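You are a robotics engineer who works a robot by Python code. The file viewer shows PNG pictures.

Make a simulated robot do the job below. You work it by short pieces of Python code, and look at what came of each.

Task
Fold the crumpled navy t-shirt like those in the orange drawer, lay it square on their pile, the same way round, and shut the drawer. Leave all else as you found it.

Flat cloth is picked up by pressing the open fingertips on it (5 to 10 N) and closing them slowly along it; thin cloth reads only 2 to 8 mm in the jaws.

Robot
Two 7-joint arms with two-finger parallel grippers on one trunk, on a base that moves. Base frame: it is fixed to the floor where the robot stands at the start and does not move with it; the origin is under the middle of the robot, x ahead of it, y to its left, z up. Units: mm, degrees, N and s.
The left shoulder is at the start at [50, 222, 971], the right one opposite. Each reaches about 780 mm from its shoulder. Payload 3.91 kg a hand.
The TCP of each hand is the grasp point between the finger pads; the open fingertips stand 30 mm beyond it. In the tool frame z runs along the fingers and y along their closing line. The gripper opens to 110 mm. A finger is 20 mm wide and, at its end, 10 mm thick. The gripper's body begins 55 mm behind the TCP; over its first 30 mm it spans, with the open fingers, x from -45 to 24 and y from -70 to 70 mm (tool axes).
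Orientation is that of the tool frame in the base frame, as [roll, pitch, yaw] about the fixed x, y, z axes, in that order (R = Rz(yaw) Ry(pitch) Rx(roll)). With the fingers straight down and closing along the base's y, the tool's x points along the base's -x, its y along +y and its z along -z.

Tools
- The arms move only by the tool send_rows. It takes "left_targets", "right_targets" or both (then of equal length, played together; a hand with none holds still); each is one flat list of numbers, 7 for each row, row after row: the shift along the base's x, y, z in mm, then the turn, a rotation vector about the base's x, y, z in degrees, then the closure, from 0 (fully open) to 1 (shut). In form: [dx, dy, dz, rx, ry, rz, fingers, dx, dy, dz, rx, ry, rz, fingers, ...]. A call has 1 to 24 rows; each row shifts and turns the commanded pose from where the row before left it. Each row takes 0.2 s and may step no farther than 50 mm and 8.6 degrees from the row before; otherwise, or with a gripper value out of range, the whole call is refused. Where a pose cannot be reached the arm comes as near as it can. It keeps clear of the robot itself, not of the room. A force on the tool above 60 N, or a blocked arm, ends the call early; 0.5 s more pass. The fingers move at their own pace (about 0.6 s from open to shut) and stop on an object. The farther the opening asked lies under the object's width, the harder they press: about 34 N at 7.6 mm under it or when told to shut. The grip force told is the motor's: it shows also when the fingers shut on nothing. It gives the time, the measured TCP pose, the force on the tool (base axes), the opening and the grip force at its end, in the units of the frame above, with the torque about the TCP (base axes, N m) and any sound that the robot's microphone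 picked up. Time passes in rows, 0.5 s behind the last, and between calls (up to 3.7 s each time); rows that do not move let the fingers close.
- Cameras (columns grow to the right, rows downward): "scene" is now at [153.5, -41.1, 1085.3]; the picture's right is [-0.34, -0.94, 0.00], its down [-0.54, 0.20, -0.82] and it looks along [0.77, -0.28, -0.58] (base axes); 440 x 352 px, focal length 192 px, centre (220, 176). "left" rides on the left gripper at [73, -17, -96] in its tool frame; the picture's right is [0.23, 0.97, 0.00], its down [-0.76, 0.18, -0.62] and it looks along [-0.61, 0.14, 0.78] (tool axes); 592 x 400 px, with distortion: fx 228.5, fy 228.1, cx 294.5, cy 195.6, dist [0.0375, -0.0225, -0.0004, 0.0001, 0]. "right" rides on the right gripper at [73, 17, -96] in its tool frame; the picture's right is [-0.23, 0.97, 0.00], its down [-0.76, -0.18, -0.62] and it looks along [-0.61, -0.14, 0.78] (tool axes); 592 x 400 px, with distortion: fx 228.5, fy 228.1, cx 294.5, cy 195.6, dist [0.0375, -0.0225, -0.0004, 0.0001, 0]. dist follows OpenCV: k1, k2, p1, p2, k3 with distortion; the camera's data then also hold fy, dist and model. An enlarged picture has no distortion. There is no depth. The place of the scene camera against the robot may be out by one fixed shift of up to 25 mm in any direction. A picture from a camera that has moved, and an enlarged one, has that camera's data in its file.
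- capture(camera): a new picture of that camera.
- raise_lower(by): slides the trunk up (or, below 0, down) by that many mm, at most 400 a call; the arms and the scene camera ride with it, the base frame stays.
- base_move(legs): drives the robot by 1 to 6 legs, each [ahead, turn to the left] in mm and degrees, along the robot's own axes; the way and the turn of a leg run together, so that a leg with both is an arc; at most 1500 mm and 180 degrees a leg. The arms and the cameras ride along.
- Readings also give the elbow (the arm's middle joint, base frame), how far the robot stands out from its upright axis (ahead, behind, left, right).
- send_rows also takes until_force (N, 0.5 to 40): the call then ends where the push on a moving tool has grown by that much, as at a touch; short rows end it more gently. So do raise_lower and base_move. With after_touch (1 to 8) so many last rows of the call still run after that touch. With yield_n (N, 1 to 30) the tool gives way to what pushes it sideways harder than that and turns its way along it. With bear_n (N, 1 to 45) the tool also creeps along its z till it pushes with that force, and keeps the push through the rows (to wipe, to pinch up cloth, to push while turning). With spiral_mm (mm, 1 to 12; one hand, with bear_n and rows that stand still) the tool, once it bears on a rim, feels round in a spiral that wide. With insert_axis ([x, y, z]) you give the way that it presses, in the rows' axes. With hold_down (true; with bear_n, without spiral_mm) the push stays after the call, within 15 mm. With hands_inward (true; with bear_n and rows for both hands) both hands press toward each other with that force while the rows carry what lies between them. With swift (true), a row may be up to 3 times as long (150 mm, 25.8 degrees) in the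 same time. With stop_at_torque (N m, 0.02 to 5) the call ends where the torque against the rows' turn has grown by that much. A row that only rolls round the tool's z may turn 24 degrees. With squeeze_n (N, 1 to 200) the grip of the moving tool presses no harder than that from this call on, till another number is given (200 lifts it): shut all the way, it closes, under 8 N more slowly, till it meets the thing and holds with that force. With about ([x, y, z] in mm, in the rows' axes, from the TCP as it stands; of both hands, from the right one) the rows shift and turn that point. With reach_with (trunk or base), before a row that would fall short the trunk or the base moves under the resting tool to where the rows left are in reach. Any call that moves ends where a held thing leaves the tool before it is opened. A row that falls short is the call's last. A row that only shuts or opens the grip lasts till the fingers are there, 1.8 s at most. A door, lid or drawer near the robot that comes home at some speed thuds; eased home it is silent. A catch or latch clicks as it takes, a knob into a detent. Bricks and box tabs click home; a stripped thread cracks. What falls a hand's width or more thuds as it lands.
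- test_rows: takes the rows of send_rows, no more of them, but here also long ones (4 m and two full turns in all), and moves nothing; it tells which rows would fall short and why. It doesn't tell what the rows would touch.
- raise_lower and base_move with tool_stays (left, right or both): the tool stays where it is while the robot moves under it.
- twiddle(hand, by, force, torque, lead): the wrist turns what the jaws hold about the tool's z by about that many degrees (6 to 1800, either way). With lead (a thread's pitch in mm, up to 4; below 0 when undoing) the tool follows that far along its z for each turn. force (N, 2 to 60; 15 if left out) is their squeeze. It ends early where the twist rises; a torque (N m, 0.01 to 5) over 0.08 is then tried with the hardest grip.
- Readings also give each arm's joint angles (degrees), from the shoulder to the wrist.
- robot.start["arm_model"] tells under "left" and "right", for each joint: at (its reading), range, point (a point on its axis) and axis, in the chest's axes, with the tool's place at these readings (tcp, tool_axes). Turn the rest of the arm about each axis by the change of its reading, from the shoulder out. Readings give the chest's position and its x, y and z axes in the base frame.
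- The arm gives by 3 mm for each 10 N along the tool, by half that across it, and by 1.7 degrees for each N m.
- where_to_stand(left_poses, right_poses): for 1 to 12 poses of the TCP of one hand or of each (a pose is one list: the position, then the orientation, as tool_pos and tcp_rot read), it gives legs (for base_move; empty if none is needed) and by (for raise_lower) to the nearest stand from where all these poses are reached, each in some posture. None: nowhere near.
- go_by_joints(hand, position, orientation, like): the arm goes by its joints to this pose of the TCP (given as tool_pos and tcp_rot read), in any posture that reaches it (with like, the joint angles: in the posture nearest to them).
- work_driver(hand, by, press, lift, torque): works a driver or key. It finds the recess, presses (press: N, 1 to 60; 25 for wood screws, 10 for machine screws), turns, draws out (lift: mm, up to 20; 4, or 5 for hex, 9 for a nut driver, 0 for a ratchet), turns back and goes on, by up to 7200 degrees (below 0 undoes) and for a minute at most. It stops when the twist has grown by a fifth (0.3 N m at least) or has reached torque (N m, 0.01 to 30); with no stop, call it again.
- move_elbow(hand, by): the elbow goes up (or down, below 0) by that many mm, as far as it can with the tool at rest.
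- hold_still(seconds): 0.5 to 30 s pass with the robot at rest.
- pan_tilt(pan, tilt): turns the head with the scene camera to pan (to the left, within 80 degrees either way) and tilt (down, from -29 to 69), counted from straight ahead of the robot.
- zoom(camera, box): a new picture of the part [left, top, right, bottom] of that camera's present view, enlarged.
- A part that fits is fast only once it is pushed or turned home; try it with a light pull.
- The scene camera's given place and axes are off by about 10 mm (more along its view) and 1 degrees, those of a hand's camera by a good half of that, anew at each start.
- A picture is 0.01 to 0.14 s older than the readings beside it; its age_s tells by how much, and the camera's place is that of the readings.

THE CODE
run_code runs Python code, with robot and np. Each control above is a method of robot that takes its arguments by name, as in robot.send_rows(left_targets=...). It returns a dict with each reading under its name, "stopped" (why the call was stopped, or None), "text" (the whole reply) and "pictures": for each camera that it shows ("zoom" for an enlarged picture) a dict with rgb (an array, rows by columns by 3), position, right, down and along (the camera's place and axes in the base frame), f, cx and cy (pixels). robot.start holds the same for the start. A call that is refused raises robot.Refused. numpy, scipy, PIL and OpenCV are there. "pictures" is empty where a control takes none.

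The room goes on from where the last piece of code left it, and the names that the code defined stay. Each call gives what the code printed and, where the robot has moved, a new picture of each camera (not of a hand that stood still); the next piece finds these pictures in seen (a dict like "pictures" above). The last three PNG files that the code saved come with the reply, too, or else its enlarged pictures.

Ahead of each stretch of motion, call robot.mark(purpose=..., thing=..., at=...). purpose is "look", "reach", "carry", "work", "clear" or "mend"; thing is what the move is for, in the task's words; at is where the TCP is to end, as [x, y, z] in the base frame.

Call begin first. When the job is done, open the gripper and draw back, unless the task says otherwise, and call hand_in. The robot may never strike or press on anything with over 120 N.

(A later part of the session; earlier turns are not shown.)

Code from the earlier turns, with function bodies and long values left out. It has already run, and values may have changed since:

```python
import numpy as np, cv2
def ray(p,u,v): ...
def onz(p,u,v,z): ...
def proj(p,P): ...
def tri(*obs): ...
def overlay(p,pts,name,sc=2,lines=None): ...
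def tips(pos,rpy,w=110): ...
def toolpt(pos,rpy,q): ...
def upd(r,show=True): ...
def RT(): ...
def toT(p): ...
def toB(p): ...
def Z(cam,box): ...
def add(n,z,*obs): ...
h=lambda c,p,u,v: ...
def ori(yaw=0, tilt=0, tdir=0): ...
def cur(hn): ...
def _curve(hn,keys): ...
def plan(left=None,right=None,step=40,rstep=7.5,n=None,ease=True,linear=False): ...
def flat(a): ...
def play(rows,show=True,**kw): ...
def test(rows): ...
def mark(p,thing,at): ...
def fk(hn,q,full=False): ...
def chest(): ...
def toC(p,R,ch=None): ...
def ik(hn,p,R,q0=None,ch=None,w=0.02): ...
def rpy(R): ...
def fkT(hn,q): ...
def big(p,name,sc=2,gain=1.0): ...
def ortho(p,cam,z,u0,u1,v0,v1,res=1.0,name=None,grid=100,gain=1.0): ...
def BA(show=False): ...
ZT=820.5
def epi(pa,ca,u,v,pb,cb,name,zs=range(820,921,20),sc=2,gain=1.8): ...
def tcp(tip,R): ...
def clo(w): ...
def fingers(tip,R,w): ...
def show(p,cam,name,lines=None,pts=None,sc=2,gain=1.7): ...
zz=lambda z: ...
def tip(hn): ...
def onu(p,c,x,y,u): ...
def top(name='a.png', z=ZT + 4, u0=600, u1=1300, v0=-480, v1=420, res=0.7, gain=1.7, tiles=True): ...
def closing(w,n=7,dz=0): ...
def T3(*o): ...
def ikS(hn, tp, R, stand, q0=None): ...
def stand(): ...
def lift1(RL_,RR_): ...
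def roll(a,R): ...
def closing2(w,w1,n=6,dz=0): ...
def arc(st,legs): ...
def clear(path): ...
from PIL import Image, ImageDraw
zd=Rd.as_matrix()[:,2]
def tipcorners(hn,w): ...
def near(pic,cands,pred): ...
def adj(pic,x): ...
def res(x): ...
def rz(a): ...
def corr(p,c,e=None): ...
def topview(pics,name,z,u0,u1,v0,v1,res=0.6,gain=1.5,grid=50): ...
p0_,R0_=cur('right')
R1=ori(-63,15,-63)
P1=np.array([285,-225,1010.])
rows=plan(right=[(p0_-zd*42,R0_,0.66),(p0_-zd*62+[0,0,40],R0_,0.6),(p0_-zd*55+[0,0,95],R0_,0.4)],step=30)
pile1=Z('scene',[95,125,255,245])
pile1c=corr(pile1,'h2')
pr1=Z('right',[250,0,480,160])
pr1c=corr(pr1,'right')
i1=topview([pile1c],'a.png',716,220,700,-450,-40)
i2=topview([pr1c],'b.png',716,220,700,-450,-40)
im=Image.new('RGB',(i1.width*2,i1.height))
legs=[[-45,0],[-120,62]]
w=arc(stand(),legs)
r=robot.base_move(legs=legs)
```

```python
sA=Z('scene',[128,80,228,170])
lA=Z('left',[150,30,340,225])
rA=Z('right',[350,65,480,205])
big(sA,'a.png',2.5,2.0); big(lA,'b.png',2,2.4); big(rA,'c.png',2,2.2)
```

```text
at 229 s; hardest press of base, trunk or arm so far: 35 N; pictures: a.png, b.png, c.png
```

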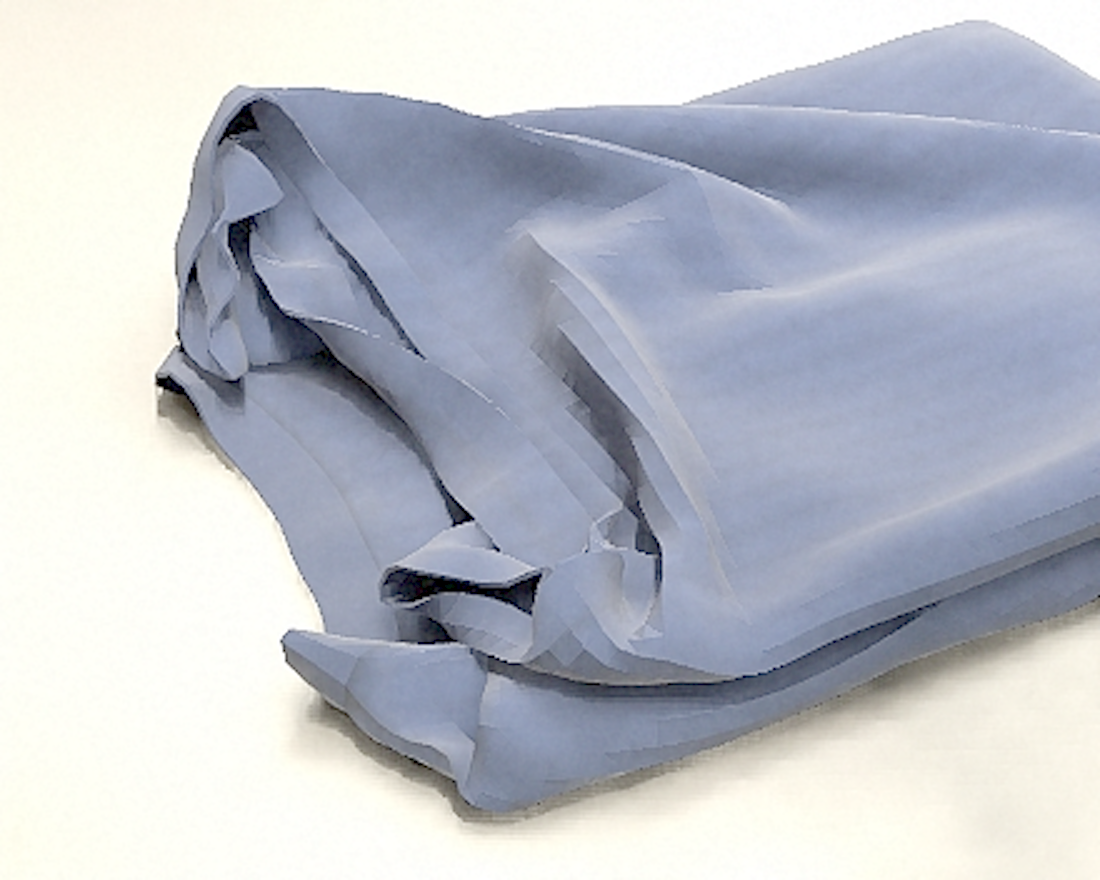

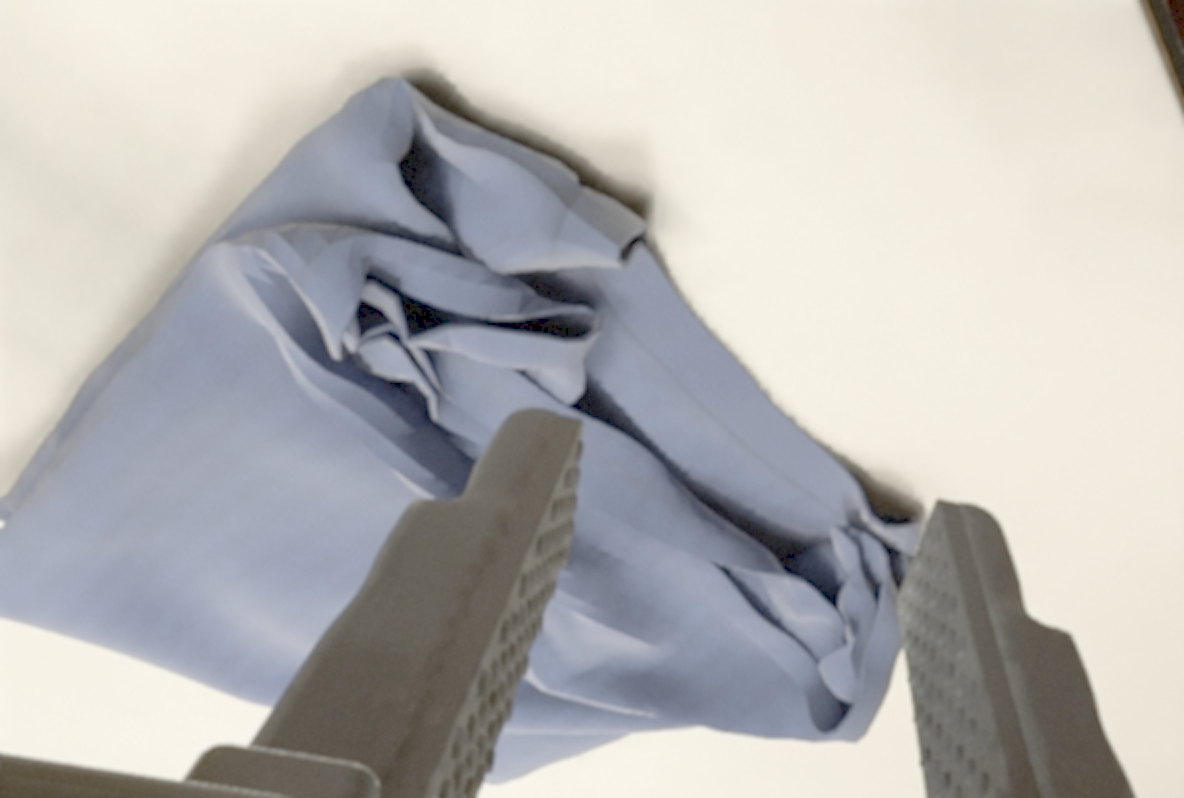

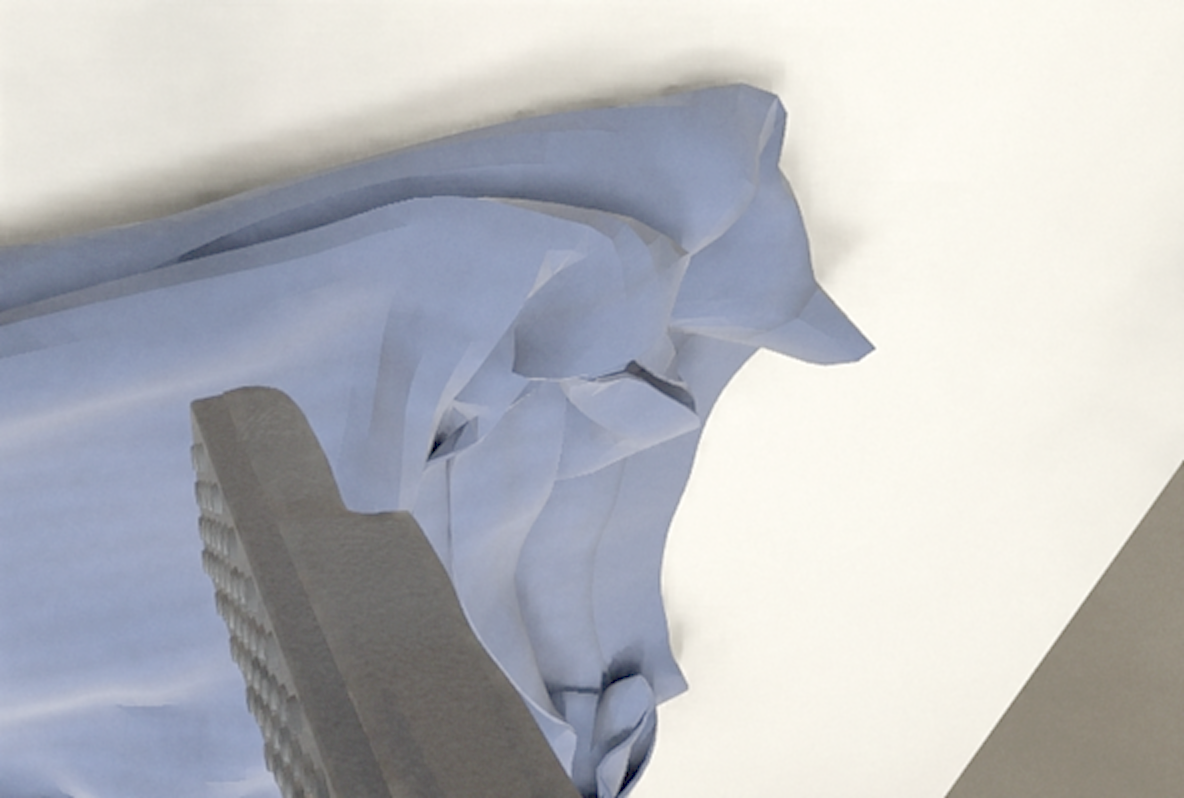

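```python
sAc,lAc,rAc=corr(sA,'h2'),corr(lA,'left'),corr(rA,'right')
def ray(p_,x,y):
    d=np.array(p_['along'])+np.array(p_['right'])*(x-p_['cx'])/p_['f']+np.array(p_['down'])*(y-p_['cy'])/p_['f']
    return np.array(p_['position']),d/np.linalg.norm(d)
def tri3(*o):
    A=np.zeros((3,3)); b_=np.zeros(3); rs=[]
    for p_,x,y,sc in o:
        c,d=ray(p_,(x+.5)/sc-.5,(y+.5)/sc-.5); M=np.eye(3)-np.outer(d,d); A+=M; b_+=M@c; rs.append((c,M))
    P=np.linalg.solve(A,b_); return np.round(toT(P),1),[round(float(np.linalg.norm(M@(P-c))),1) for c,M in rs]
F={'near collar tip':((287,633),(625,262),(874,349)),'near corner':((470,780),(405,82),(779,97)),'flap tip':((385,585),(597,322),(697,420)),
'junction':((540,572),(412,342),(562,381)),'6':((590,553),(340,358),(515,372)),'dimple':((487,672),(455,240),(688,253)),'far collar tip':((157,378),(915,548),(688,690)),
'loop top':((258,97),(828,735),None),'ruffle tip':((282,197),(818,662),None),'ruffle low':((240,378),(835,528),None),'top hem near':((662,555),(437,418),(432,458)),
'collar seam near':((345,700),(580,182),(818,285)),'hem side':((735,675),(220,243),(440,198)),'back hem far':((257,258),(722,566),None),'shoulder flap in':((452,645),(503,272),(670,330))}
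for k,v_ in F.items():
    print(k,*tri3(*[(p_,*xy,sc) for p_,xy,sc in zip((sAc,lAc,rAc),v_,(2.5,2,2)) if xy]))
ims=[topview([p_],'a.png',835,700,1060,120,340,res=0.45,gain=g,grid=20) for p_,g in ((sAc,2.0),(lAc,2.4),(rAc,2.2))]
im=Image.new('RGB',(ims[0].width*3,ims[0].height))
for i,x in enumerate(ims): im.paste(x,(i*x.width,0))
im.save('a.png')
```

```text
near collar tip [803.6 288.  850. ] [2.4, 2.3, 1.7]
near corner [748.9 262.8 830.7] [1.8, 1.2, 0.7]
flap tip [819.5 259.2 841.2] [2.2, 1.2, 3.1]
junction [789.  221.7 854. ] [3.0, 1.6, 2.1]
6 [778.  209.1 862.6] [4.6, 2.4, 3.1]
dimple [776.8 247.1 839.3] [1.5, 2.6, 2.2]
far collar tip [949.1 287.3 836. ] [4.8, 5.7, 1.6]
loop top [981.  230.9 889.2] [0.8, 0.8]
ruffle tip [966.4 234.5 865.5] [0.1, 0.1]
ruffle low [930.7 265.5 836.2] [1.2, 1.2]
top hem near [809.2 191.5 842.1] [11.7, 5.1, 7.7]
collar seam near [791.2 281.3 833.9] [2.3, 2.3, 3.8]
hem side [742.5 192.7 843.4] [1.1, 0.6, 1.6]
back hem far [883.6 259.2 892.3] [5.6, 5.6]
shoulder flap in [793.4 249.2 838.4] [2.6, 0.8, 2.2]
at 229 s; hardest press of base, trunk or arm so far: 35 N; pictures: a.png
```

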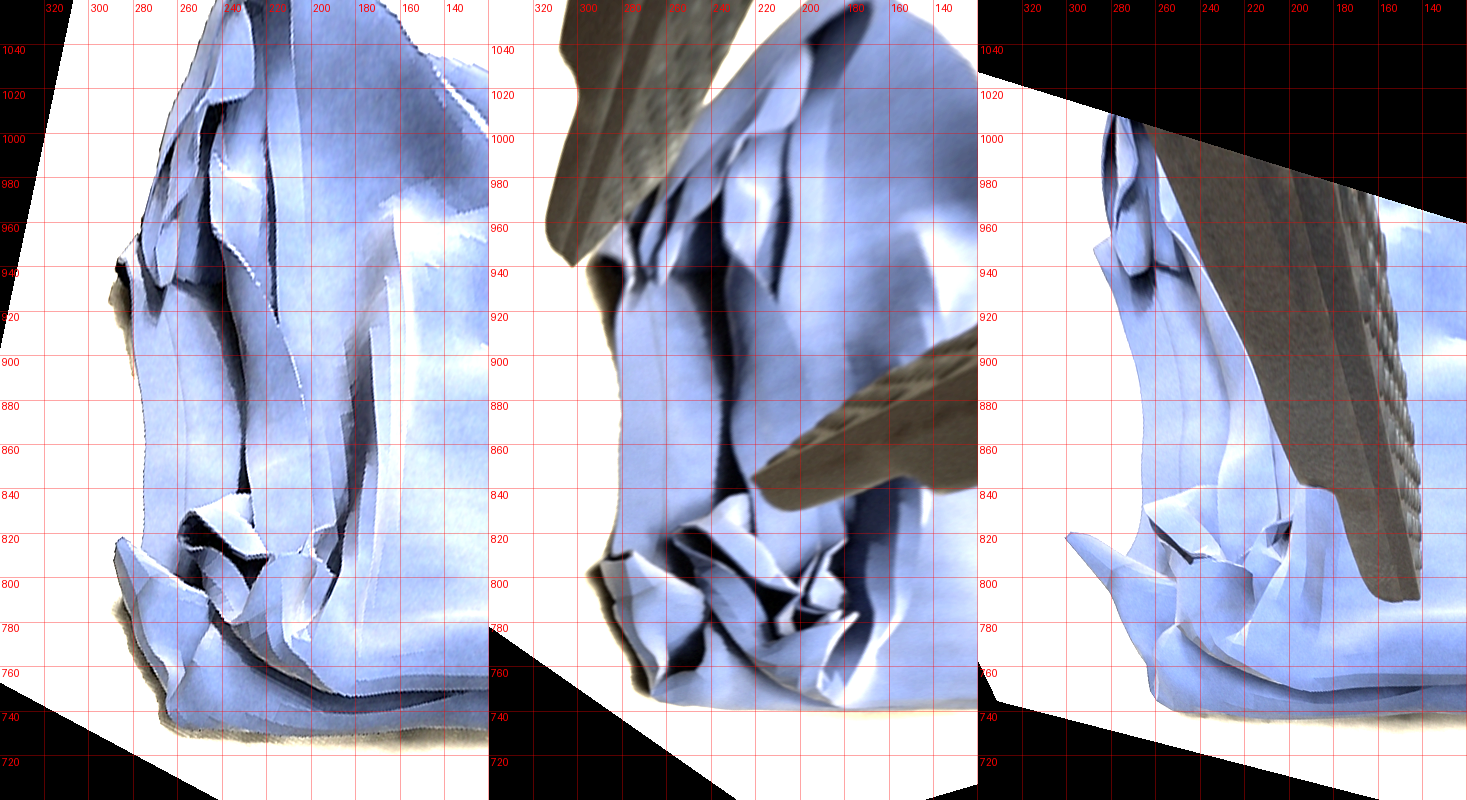

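```python
sB=Z('scene',[130,70,280,175]); rB=Z('right',[195,65,475,240]); pB=Z('scene',[290,150,440,280])
big(sB,'a.png',2.5,1.8); big(rB,'b.png',2,2.0); big(pB,'c.png',2.5,2.0)
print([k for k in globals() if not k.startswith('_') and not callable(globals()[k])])
```

```text
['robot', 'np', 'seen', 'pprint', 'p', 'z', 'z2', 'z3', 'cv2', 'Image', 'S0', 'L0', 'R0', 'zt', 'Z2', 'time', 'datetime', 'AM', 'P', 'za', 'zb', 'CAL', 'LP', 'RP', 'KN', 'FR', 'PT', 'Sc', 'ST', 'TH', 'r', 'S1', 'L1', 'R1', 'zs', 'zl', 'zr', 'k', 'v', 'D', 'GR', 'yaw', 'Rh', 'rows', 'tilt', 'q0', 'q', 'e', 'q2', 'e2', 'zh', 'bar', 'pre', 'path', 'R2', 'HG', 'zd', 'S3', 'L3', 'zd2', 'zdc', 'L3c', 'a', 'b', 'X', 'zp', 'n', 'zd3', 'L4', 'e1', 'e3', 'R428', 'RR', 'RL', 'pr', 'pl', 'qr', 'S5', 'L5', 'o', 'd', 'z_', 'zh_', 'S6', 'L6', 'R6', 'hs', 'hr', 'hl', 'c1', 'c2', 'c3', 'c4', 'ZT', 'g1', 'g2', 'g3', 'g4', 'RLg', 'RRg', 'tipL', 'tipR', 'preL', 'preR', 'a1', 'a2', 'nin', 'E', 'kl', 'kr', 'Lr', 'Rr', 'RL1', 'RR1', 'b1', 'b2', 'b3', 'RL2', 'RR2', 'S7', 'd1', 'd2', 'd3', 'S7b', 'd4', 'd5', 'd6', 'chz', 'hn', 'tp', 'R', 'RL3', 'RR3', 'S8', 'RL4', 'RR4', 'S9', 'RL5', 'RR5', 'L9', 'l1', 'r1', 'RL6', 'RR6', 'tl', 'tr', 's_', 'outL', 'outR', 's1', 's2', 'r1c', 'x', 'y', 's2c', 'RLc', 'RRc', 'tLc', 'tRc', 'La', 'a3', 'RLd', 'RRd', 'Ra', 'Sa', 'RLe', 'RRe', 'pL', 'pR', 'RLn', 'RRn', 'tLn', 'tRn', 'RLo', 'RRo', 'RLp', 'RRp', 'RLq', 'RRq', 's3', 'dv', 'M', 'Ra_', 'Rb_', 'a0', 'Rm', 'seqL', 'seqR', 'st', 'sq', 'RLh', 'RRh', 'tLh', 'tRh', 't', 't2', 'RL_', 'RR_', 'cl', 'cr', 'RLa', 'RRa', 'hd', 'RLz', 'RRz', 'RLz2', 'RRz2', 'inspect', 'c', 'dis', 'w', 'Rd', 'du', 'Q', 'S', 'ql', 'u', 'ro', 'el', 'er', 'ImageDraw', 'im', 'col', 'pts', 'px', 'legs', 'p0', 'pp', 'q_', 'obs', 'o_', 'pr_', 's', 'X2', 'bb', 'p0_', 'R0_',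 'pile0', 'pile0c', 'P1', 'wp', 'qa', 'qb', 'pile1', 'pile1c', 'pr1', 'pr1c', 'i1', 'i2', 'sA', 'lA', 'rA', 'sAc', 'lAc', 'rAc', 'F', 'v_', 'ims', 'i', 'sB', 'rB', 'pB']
at 229 s; hardest press of base, trunk or arm so far: 35 N; pictures: a.png, b.png, c.png
```

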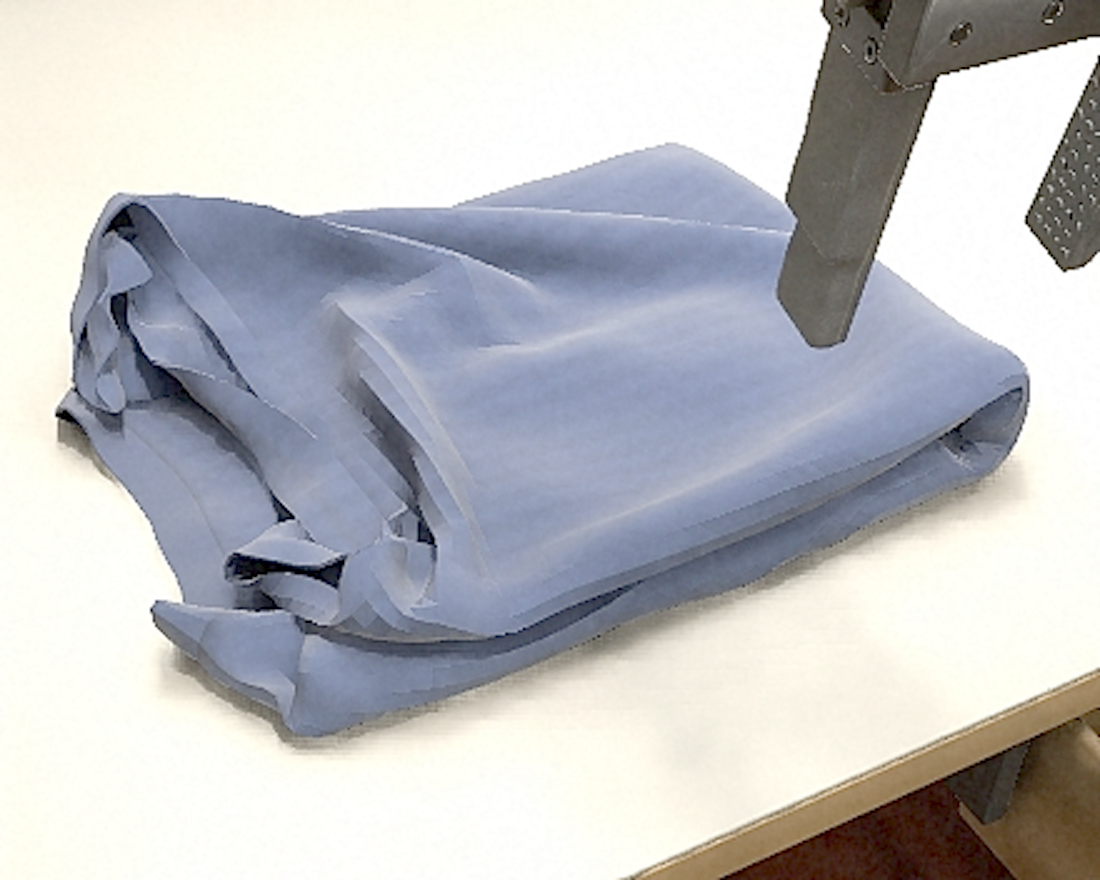

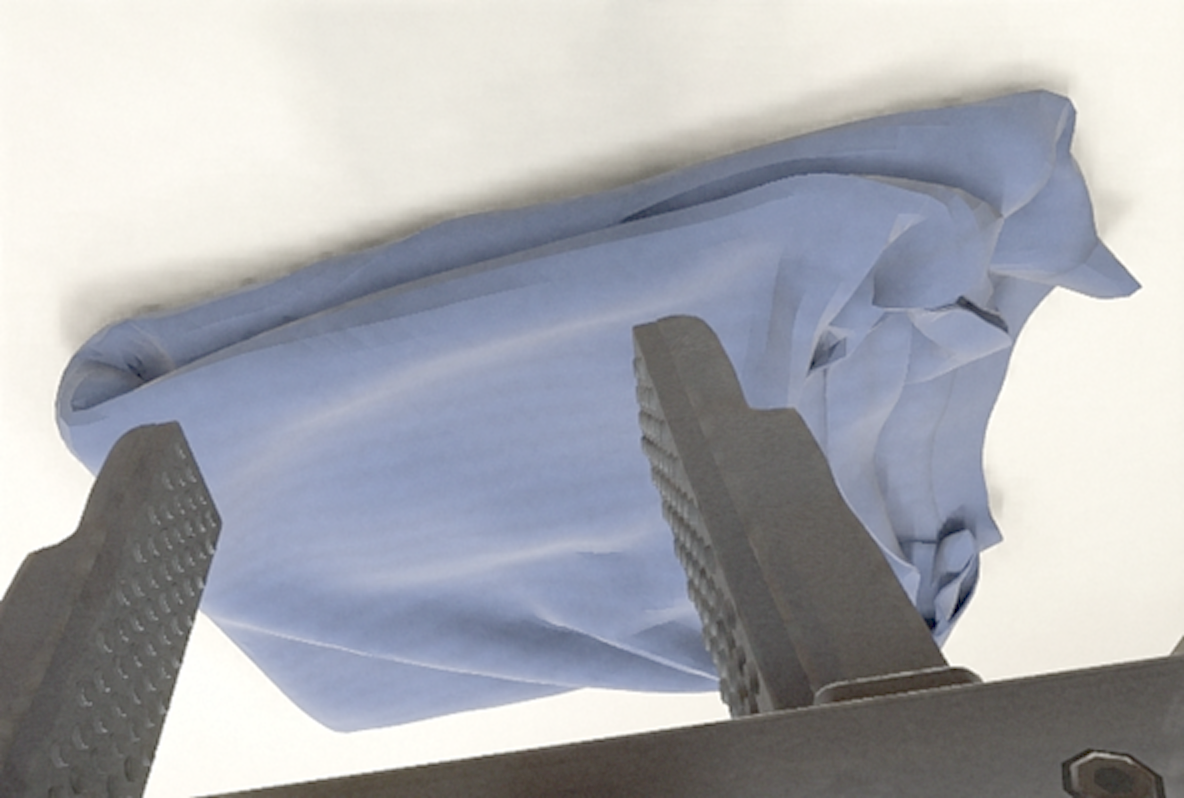

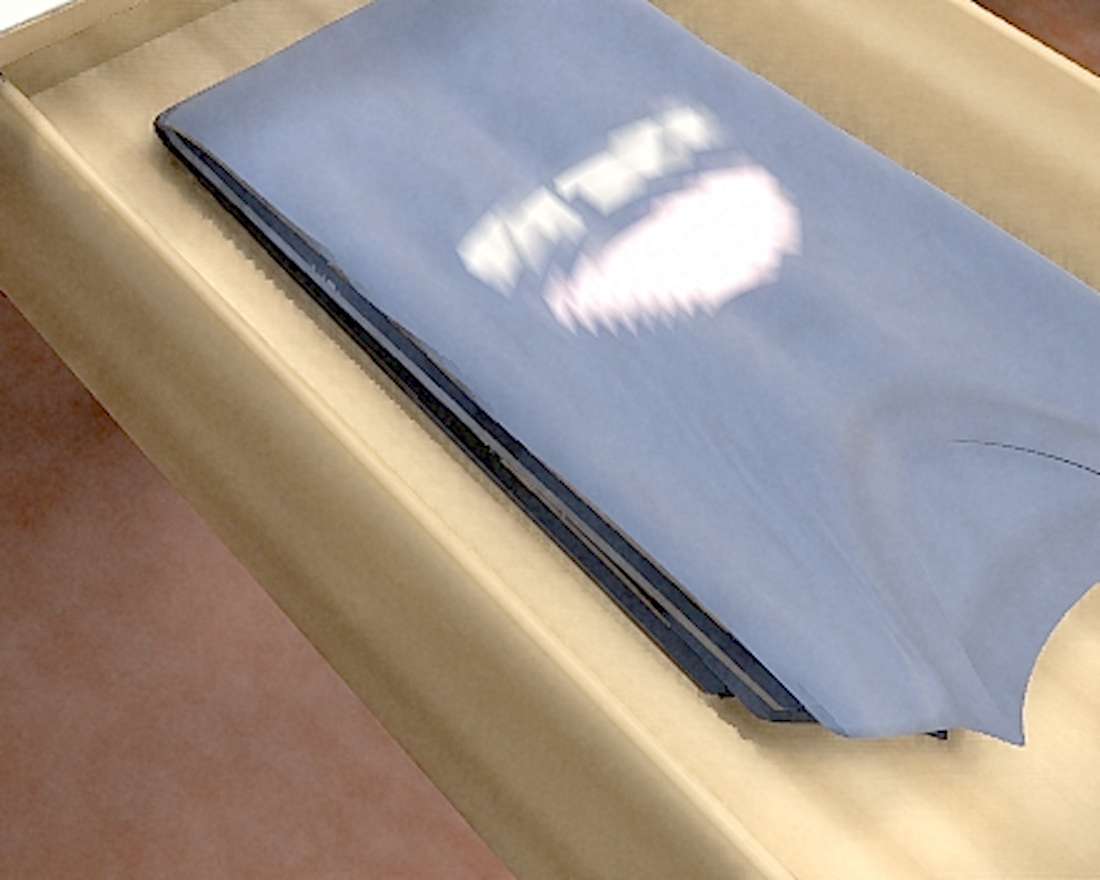

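```python
RLg=roll(-5,ori(0,22,0)); RRg=roll(-5,ori(0,14,0))
tL=np.array([972,246,ZT+7.0]); tR=np.array([781,247,ZT+5.5])
preL=np.array([925,246,915.]); preR=np.array([765,240,905.])
rows=plan(left=[(tcp(preL+[-50,35,35],RLg),RLg,clo(75)),(tcp(preL,RLg),RLg,clo(88)),(tcp(tL,RLg),RLg,clo(84))],right=[(tcp(preR+[-35,-50,40],RRg),RRg,clo(85)),(tcp(preR,RRg),RRg,clo(96)),(tcp(tR,RRg),RRg,clo(80))],step=30)
test(rows)
def over(pc,name,lines,sc=2,gain=2.0):
    im=Image.fromarray(np.clip(pc['rgb']*float(gain),0,255).astype('uint8')); im=im.resize((int(im.width*sc),int(im.height*sc)),Image.BICUBIC); d=ImageDraw.Draw(im)
    for ln in lines:
        xy=[tuple((proj(pc,toB(np.array(P,float))).ravel()+.5)*sc-.5) for P in ln]; d.line(xy,fill=(255,0,0),width=2)
    im.save(name)
ln=fingers(tL,RLg,84)+fingers(tR,RRg,80)
over(sAc,'a.png',ln,2.5); over(lAc,'b.png',ln,2,2.4)
print(np.round(np.array(ln[0]),1),np.round(np.array(ln[1]),1))
```

```text
14 rows: every row is in reach
[[1018.6   92.1  827.6]
 [1000.2   95.   820.1]
 [1002.2  104.8  819.2]
 [1020.5  101.9  826.7]
 [1018.6   92.1  827.6]] [[1002.3   10.   834.9]
 [ 984.    13.   827.4]
 [ 982.     3.2  828.3]
 [1000.4    0.2  835.8]
 [1002.3   10.   834.9]]
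at 229 s; hardest press of base, trunk or arm so far: 35 N; pictures: scene, a.png, b.png
```

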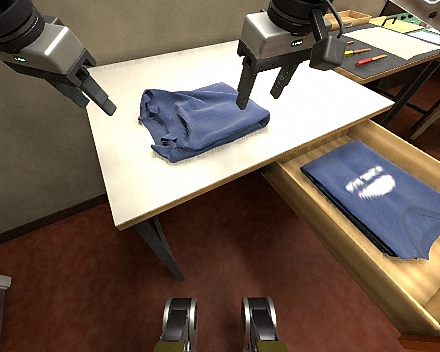

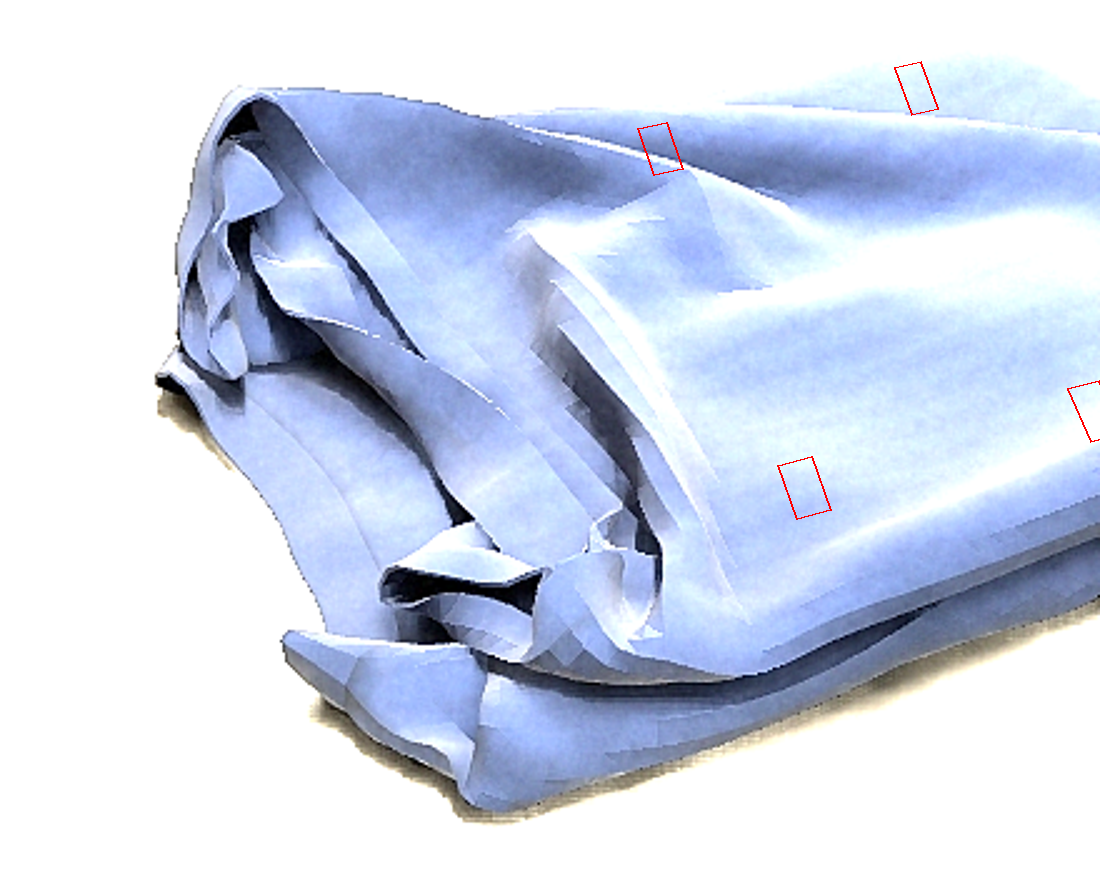

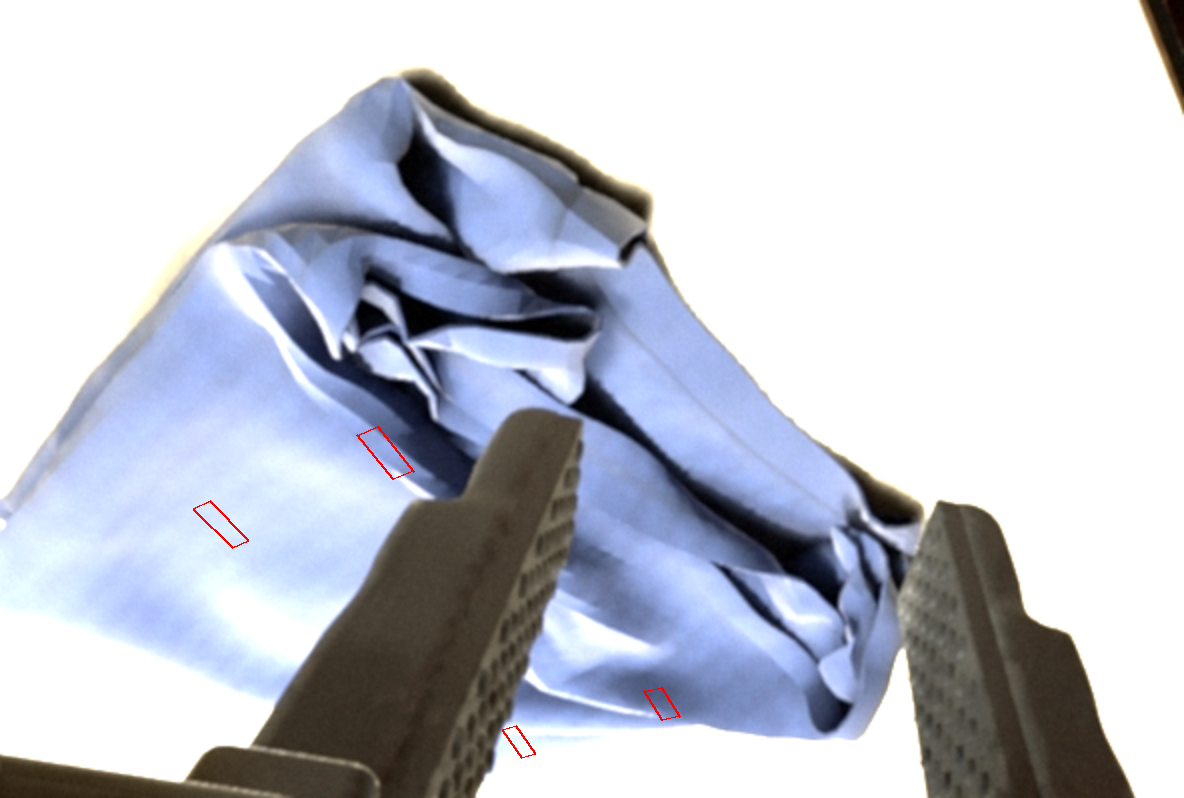

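```python
def over(pc,name,lines,sc=2,gain=1.8):
    im=Image.fromarray(np.clip(pc['rgb']*float(gain),0,255).astype('uint8')); im=im.resize((int(im.width*sc),int(im.height*sc)),Image.BICUBIC); d=ImageDraw.Draw(im)
    for ln in lines:
        xy=[tuple((proj(pc,np.array(P,float)).ravel()+.5)*sc-.5) for P in ln]; d.line(xy,fill=(255,0,0),width=2)
    im.save(name)
preL=np.array([925,250,920.]); preR=np.array([765,240,905.])
rows=plan(left=[(tcp(preL+[-50,40,30],RLg),RLg,clo(75)),(tcp(preL,RLg),RLg,clo(88))],right=[(tcp(preR+[-40,-60,40],RRg),RRg,clo(85)),(tcp(preR,RRg),RRg,clo(96))],step=30)
mark('reach','navy t-shirt',tcp(tR,RRg))
r=play(rows)
sC=corr(Z('scene',[115,70,235,180]),'h2'); lC=corr(Z('left',[150,20,430,230]),'left'); rC=corr(Z('right',[160,20,440,230]),'right')
ln=fingers(tL,RLg,84)+fingers(tR,RRg,80)
over(sC,'a.png',ln,2.5); over(lC,'b.png',ln,2,2.0); over(rC,'c.png',ln,2,1.8)
```

```text
t=232.2 stop=None
 left: T[915.9 253.7 948.2] rot[-174.3, 21.2, 170.3] F[4.1, 2.2, 0.5] w88.6 g0.2 q[77.9, 31.0, -64.4, 80.1, 57.0, -95.0, 70.6]
 right: T[757.4 242.6 932.9] rot[-175.1, 14.4, 169.6] F[-6.5, -3.4, -0.8] w96.8 g0.0 q[87.1, -4.6, -82.0, 77.2, 71.1, -92.1, 50.9]
 chest [370.5, 301.3, 1093.1] xyh [370.3, 299.7, -40.2]
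  ["left joints allow a turn about the tool's z of: [250.0, -130.0]", "right joints allow a turn about the tool's z of: [140.0, -220.0]", 'hardest press of base, trunk or arm so far: 35 N', 'stops so far: 1']
at 232 s; hardest press of base, trunk or arm so far: 35 N; pictures: scene, right, left, a.png, b.png, c.png
```

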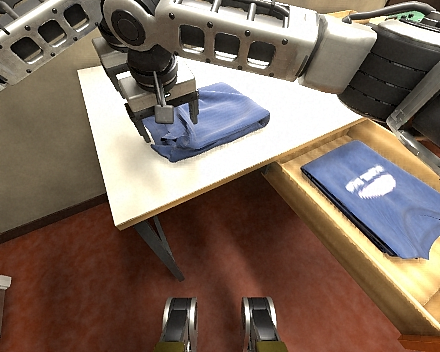

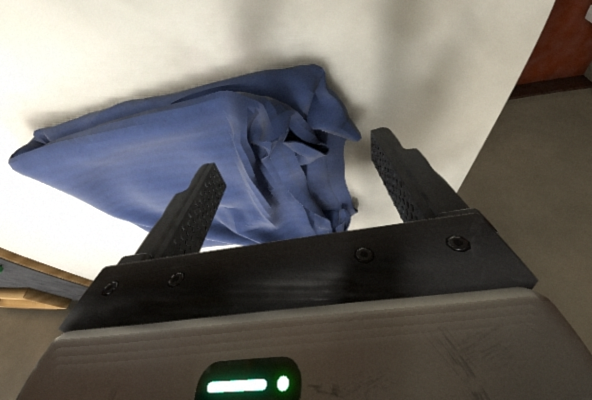

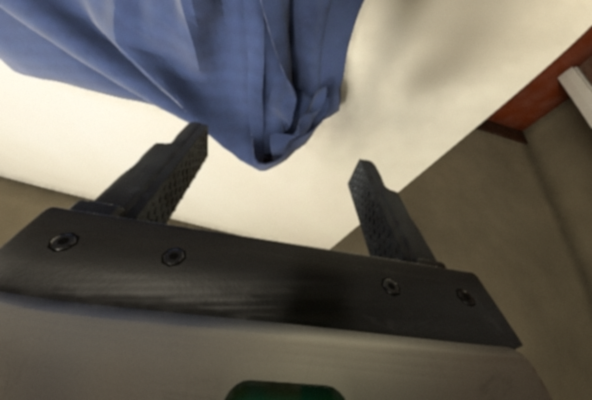

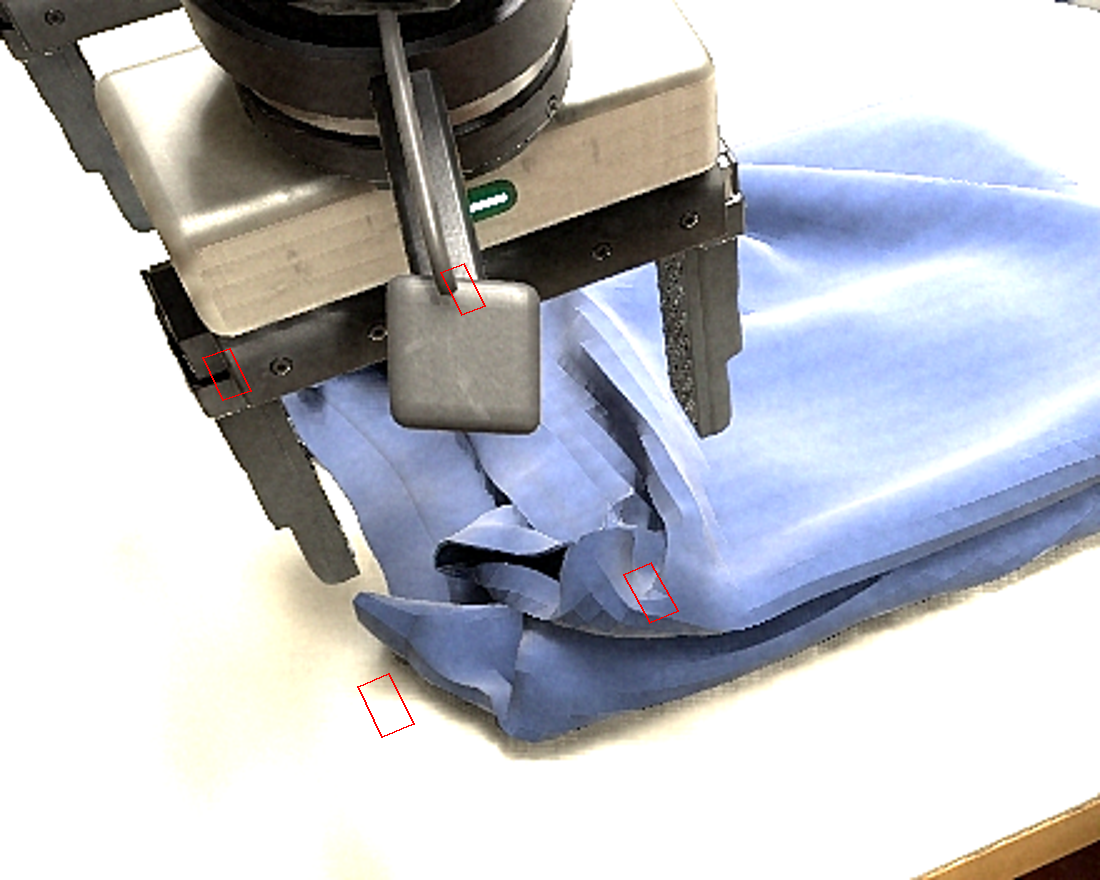

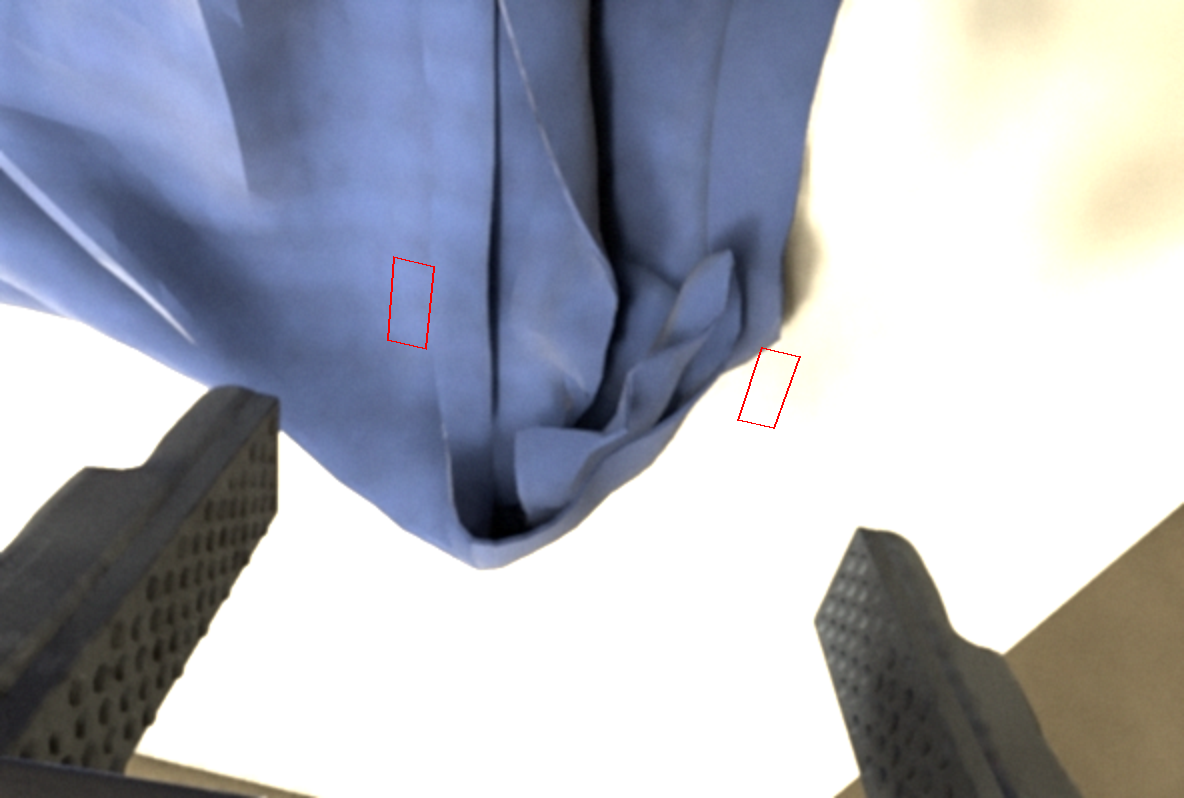

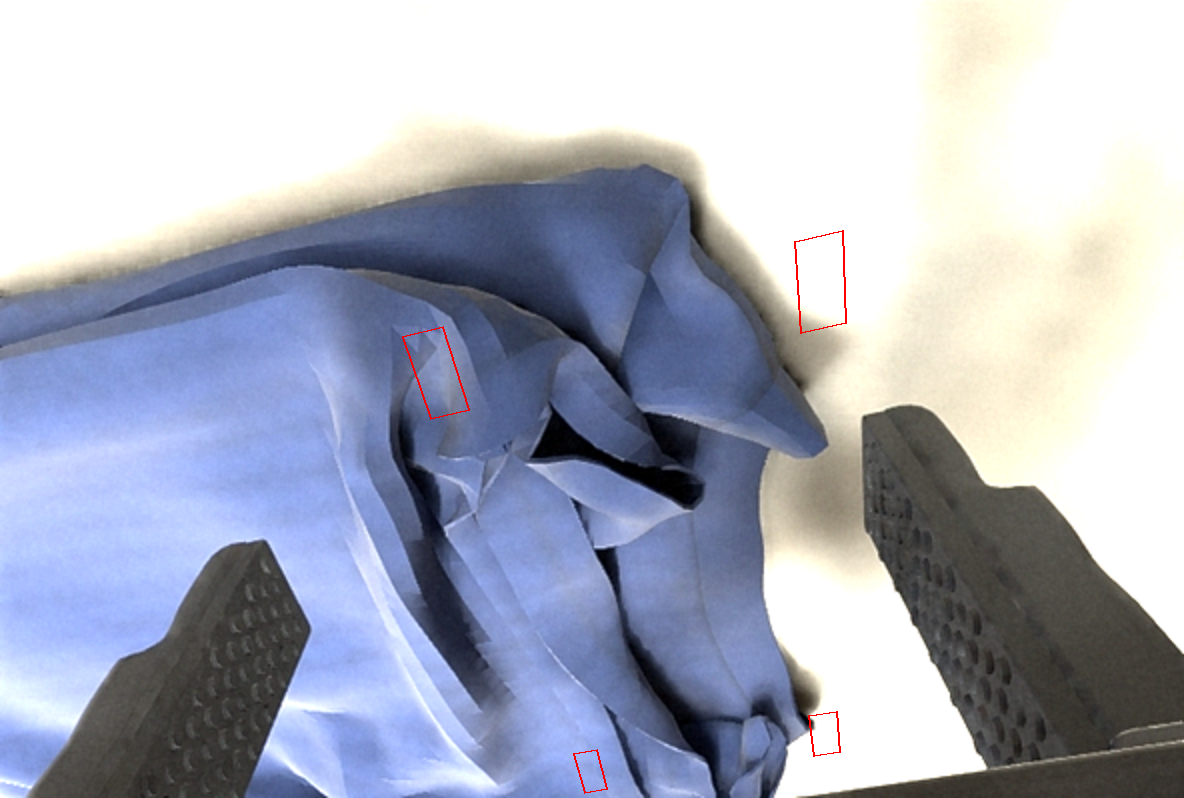

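```python
tL=np.array([974,245,ZT+7.8]); tR=np.array([781,247,ZT+5.9])
rows=plan(left=[(tcp(np.array([947,248,888.]),RLg),RLg,clo(86)),(tcp(np.array([963,246,853.]),RLg),RLg,clo(84)),(tcp(tL,RLg),RLg,clo(82))],
          right=[(tcp(np.array([769,240,873.]),RRg),RRg,clo(96)),(tcp(np.array([777,241,845.]),RRg),RRg,clo(94)),(tcp(tR,RRg),RRg,clo(80))],step=12)
test(rows)
r=play(rows)
print(tip('left'),tip('right'))
sC=corr(Z('scene',[115,70,235,180]),'h2'); lC=corr(Z('left',[150,20,430,230]),'left'); rC=corr(Z('right',[160,20,440,230]),'right')
big(sC,'a.png',2.5,1.6); big(lC,'b.png',2,1.8); big(rC,'c.png',2,1.6)
```

```text
10 rows: every row is in reach
t=234.6 stop=None
 left: T[959.9 246.2 856.9] rot[-174.6, 22.7, 171.3] F[-1.1, -1.4, 3.3] w82.5 g0.1 q[71.1, 26.1, -67.1, 65.0, 50.2, -81.1, 65.5]
 right: T[773.6 249.1 857.6] rot[-174.5, 13.5, 170.3] F[-1.2, -1.9, 3.0] w80.0 g0.3 q[79.9, -8.4, -87.2, 69.0, 65.5, -85.3, 47.8]
 chest [370.0, 301.5, 1093.2] xyh [370.3, 299.7, -40.2]
  ["left joints allow a turn about the tool's z of: [240.0, -130.0]", "right joints allow a turn about the tool's z of: [140.0, -220.0]", 'hardest press of base, trunk or arm so far: 35 N', 'stops so far: 1']
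[971.5 243.9 829.3] [780.7 246.4 828.6]
at 235 s; hardest press of base, trunk or arm so far: 35 N; pictures: scene, right, left, a.png, b.png, c.png
```

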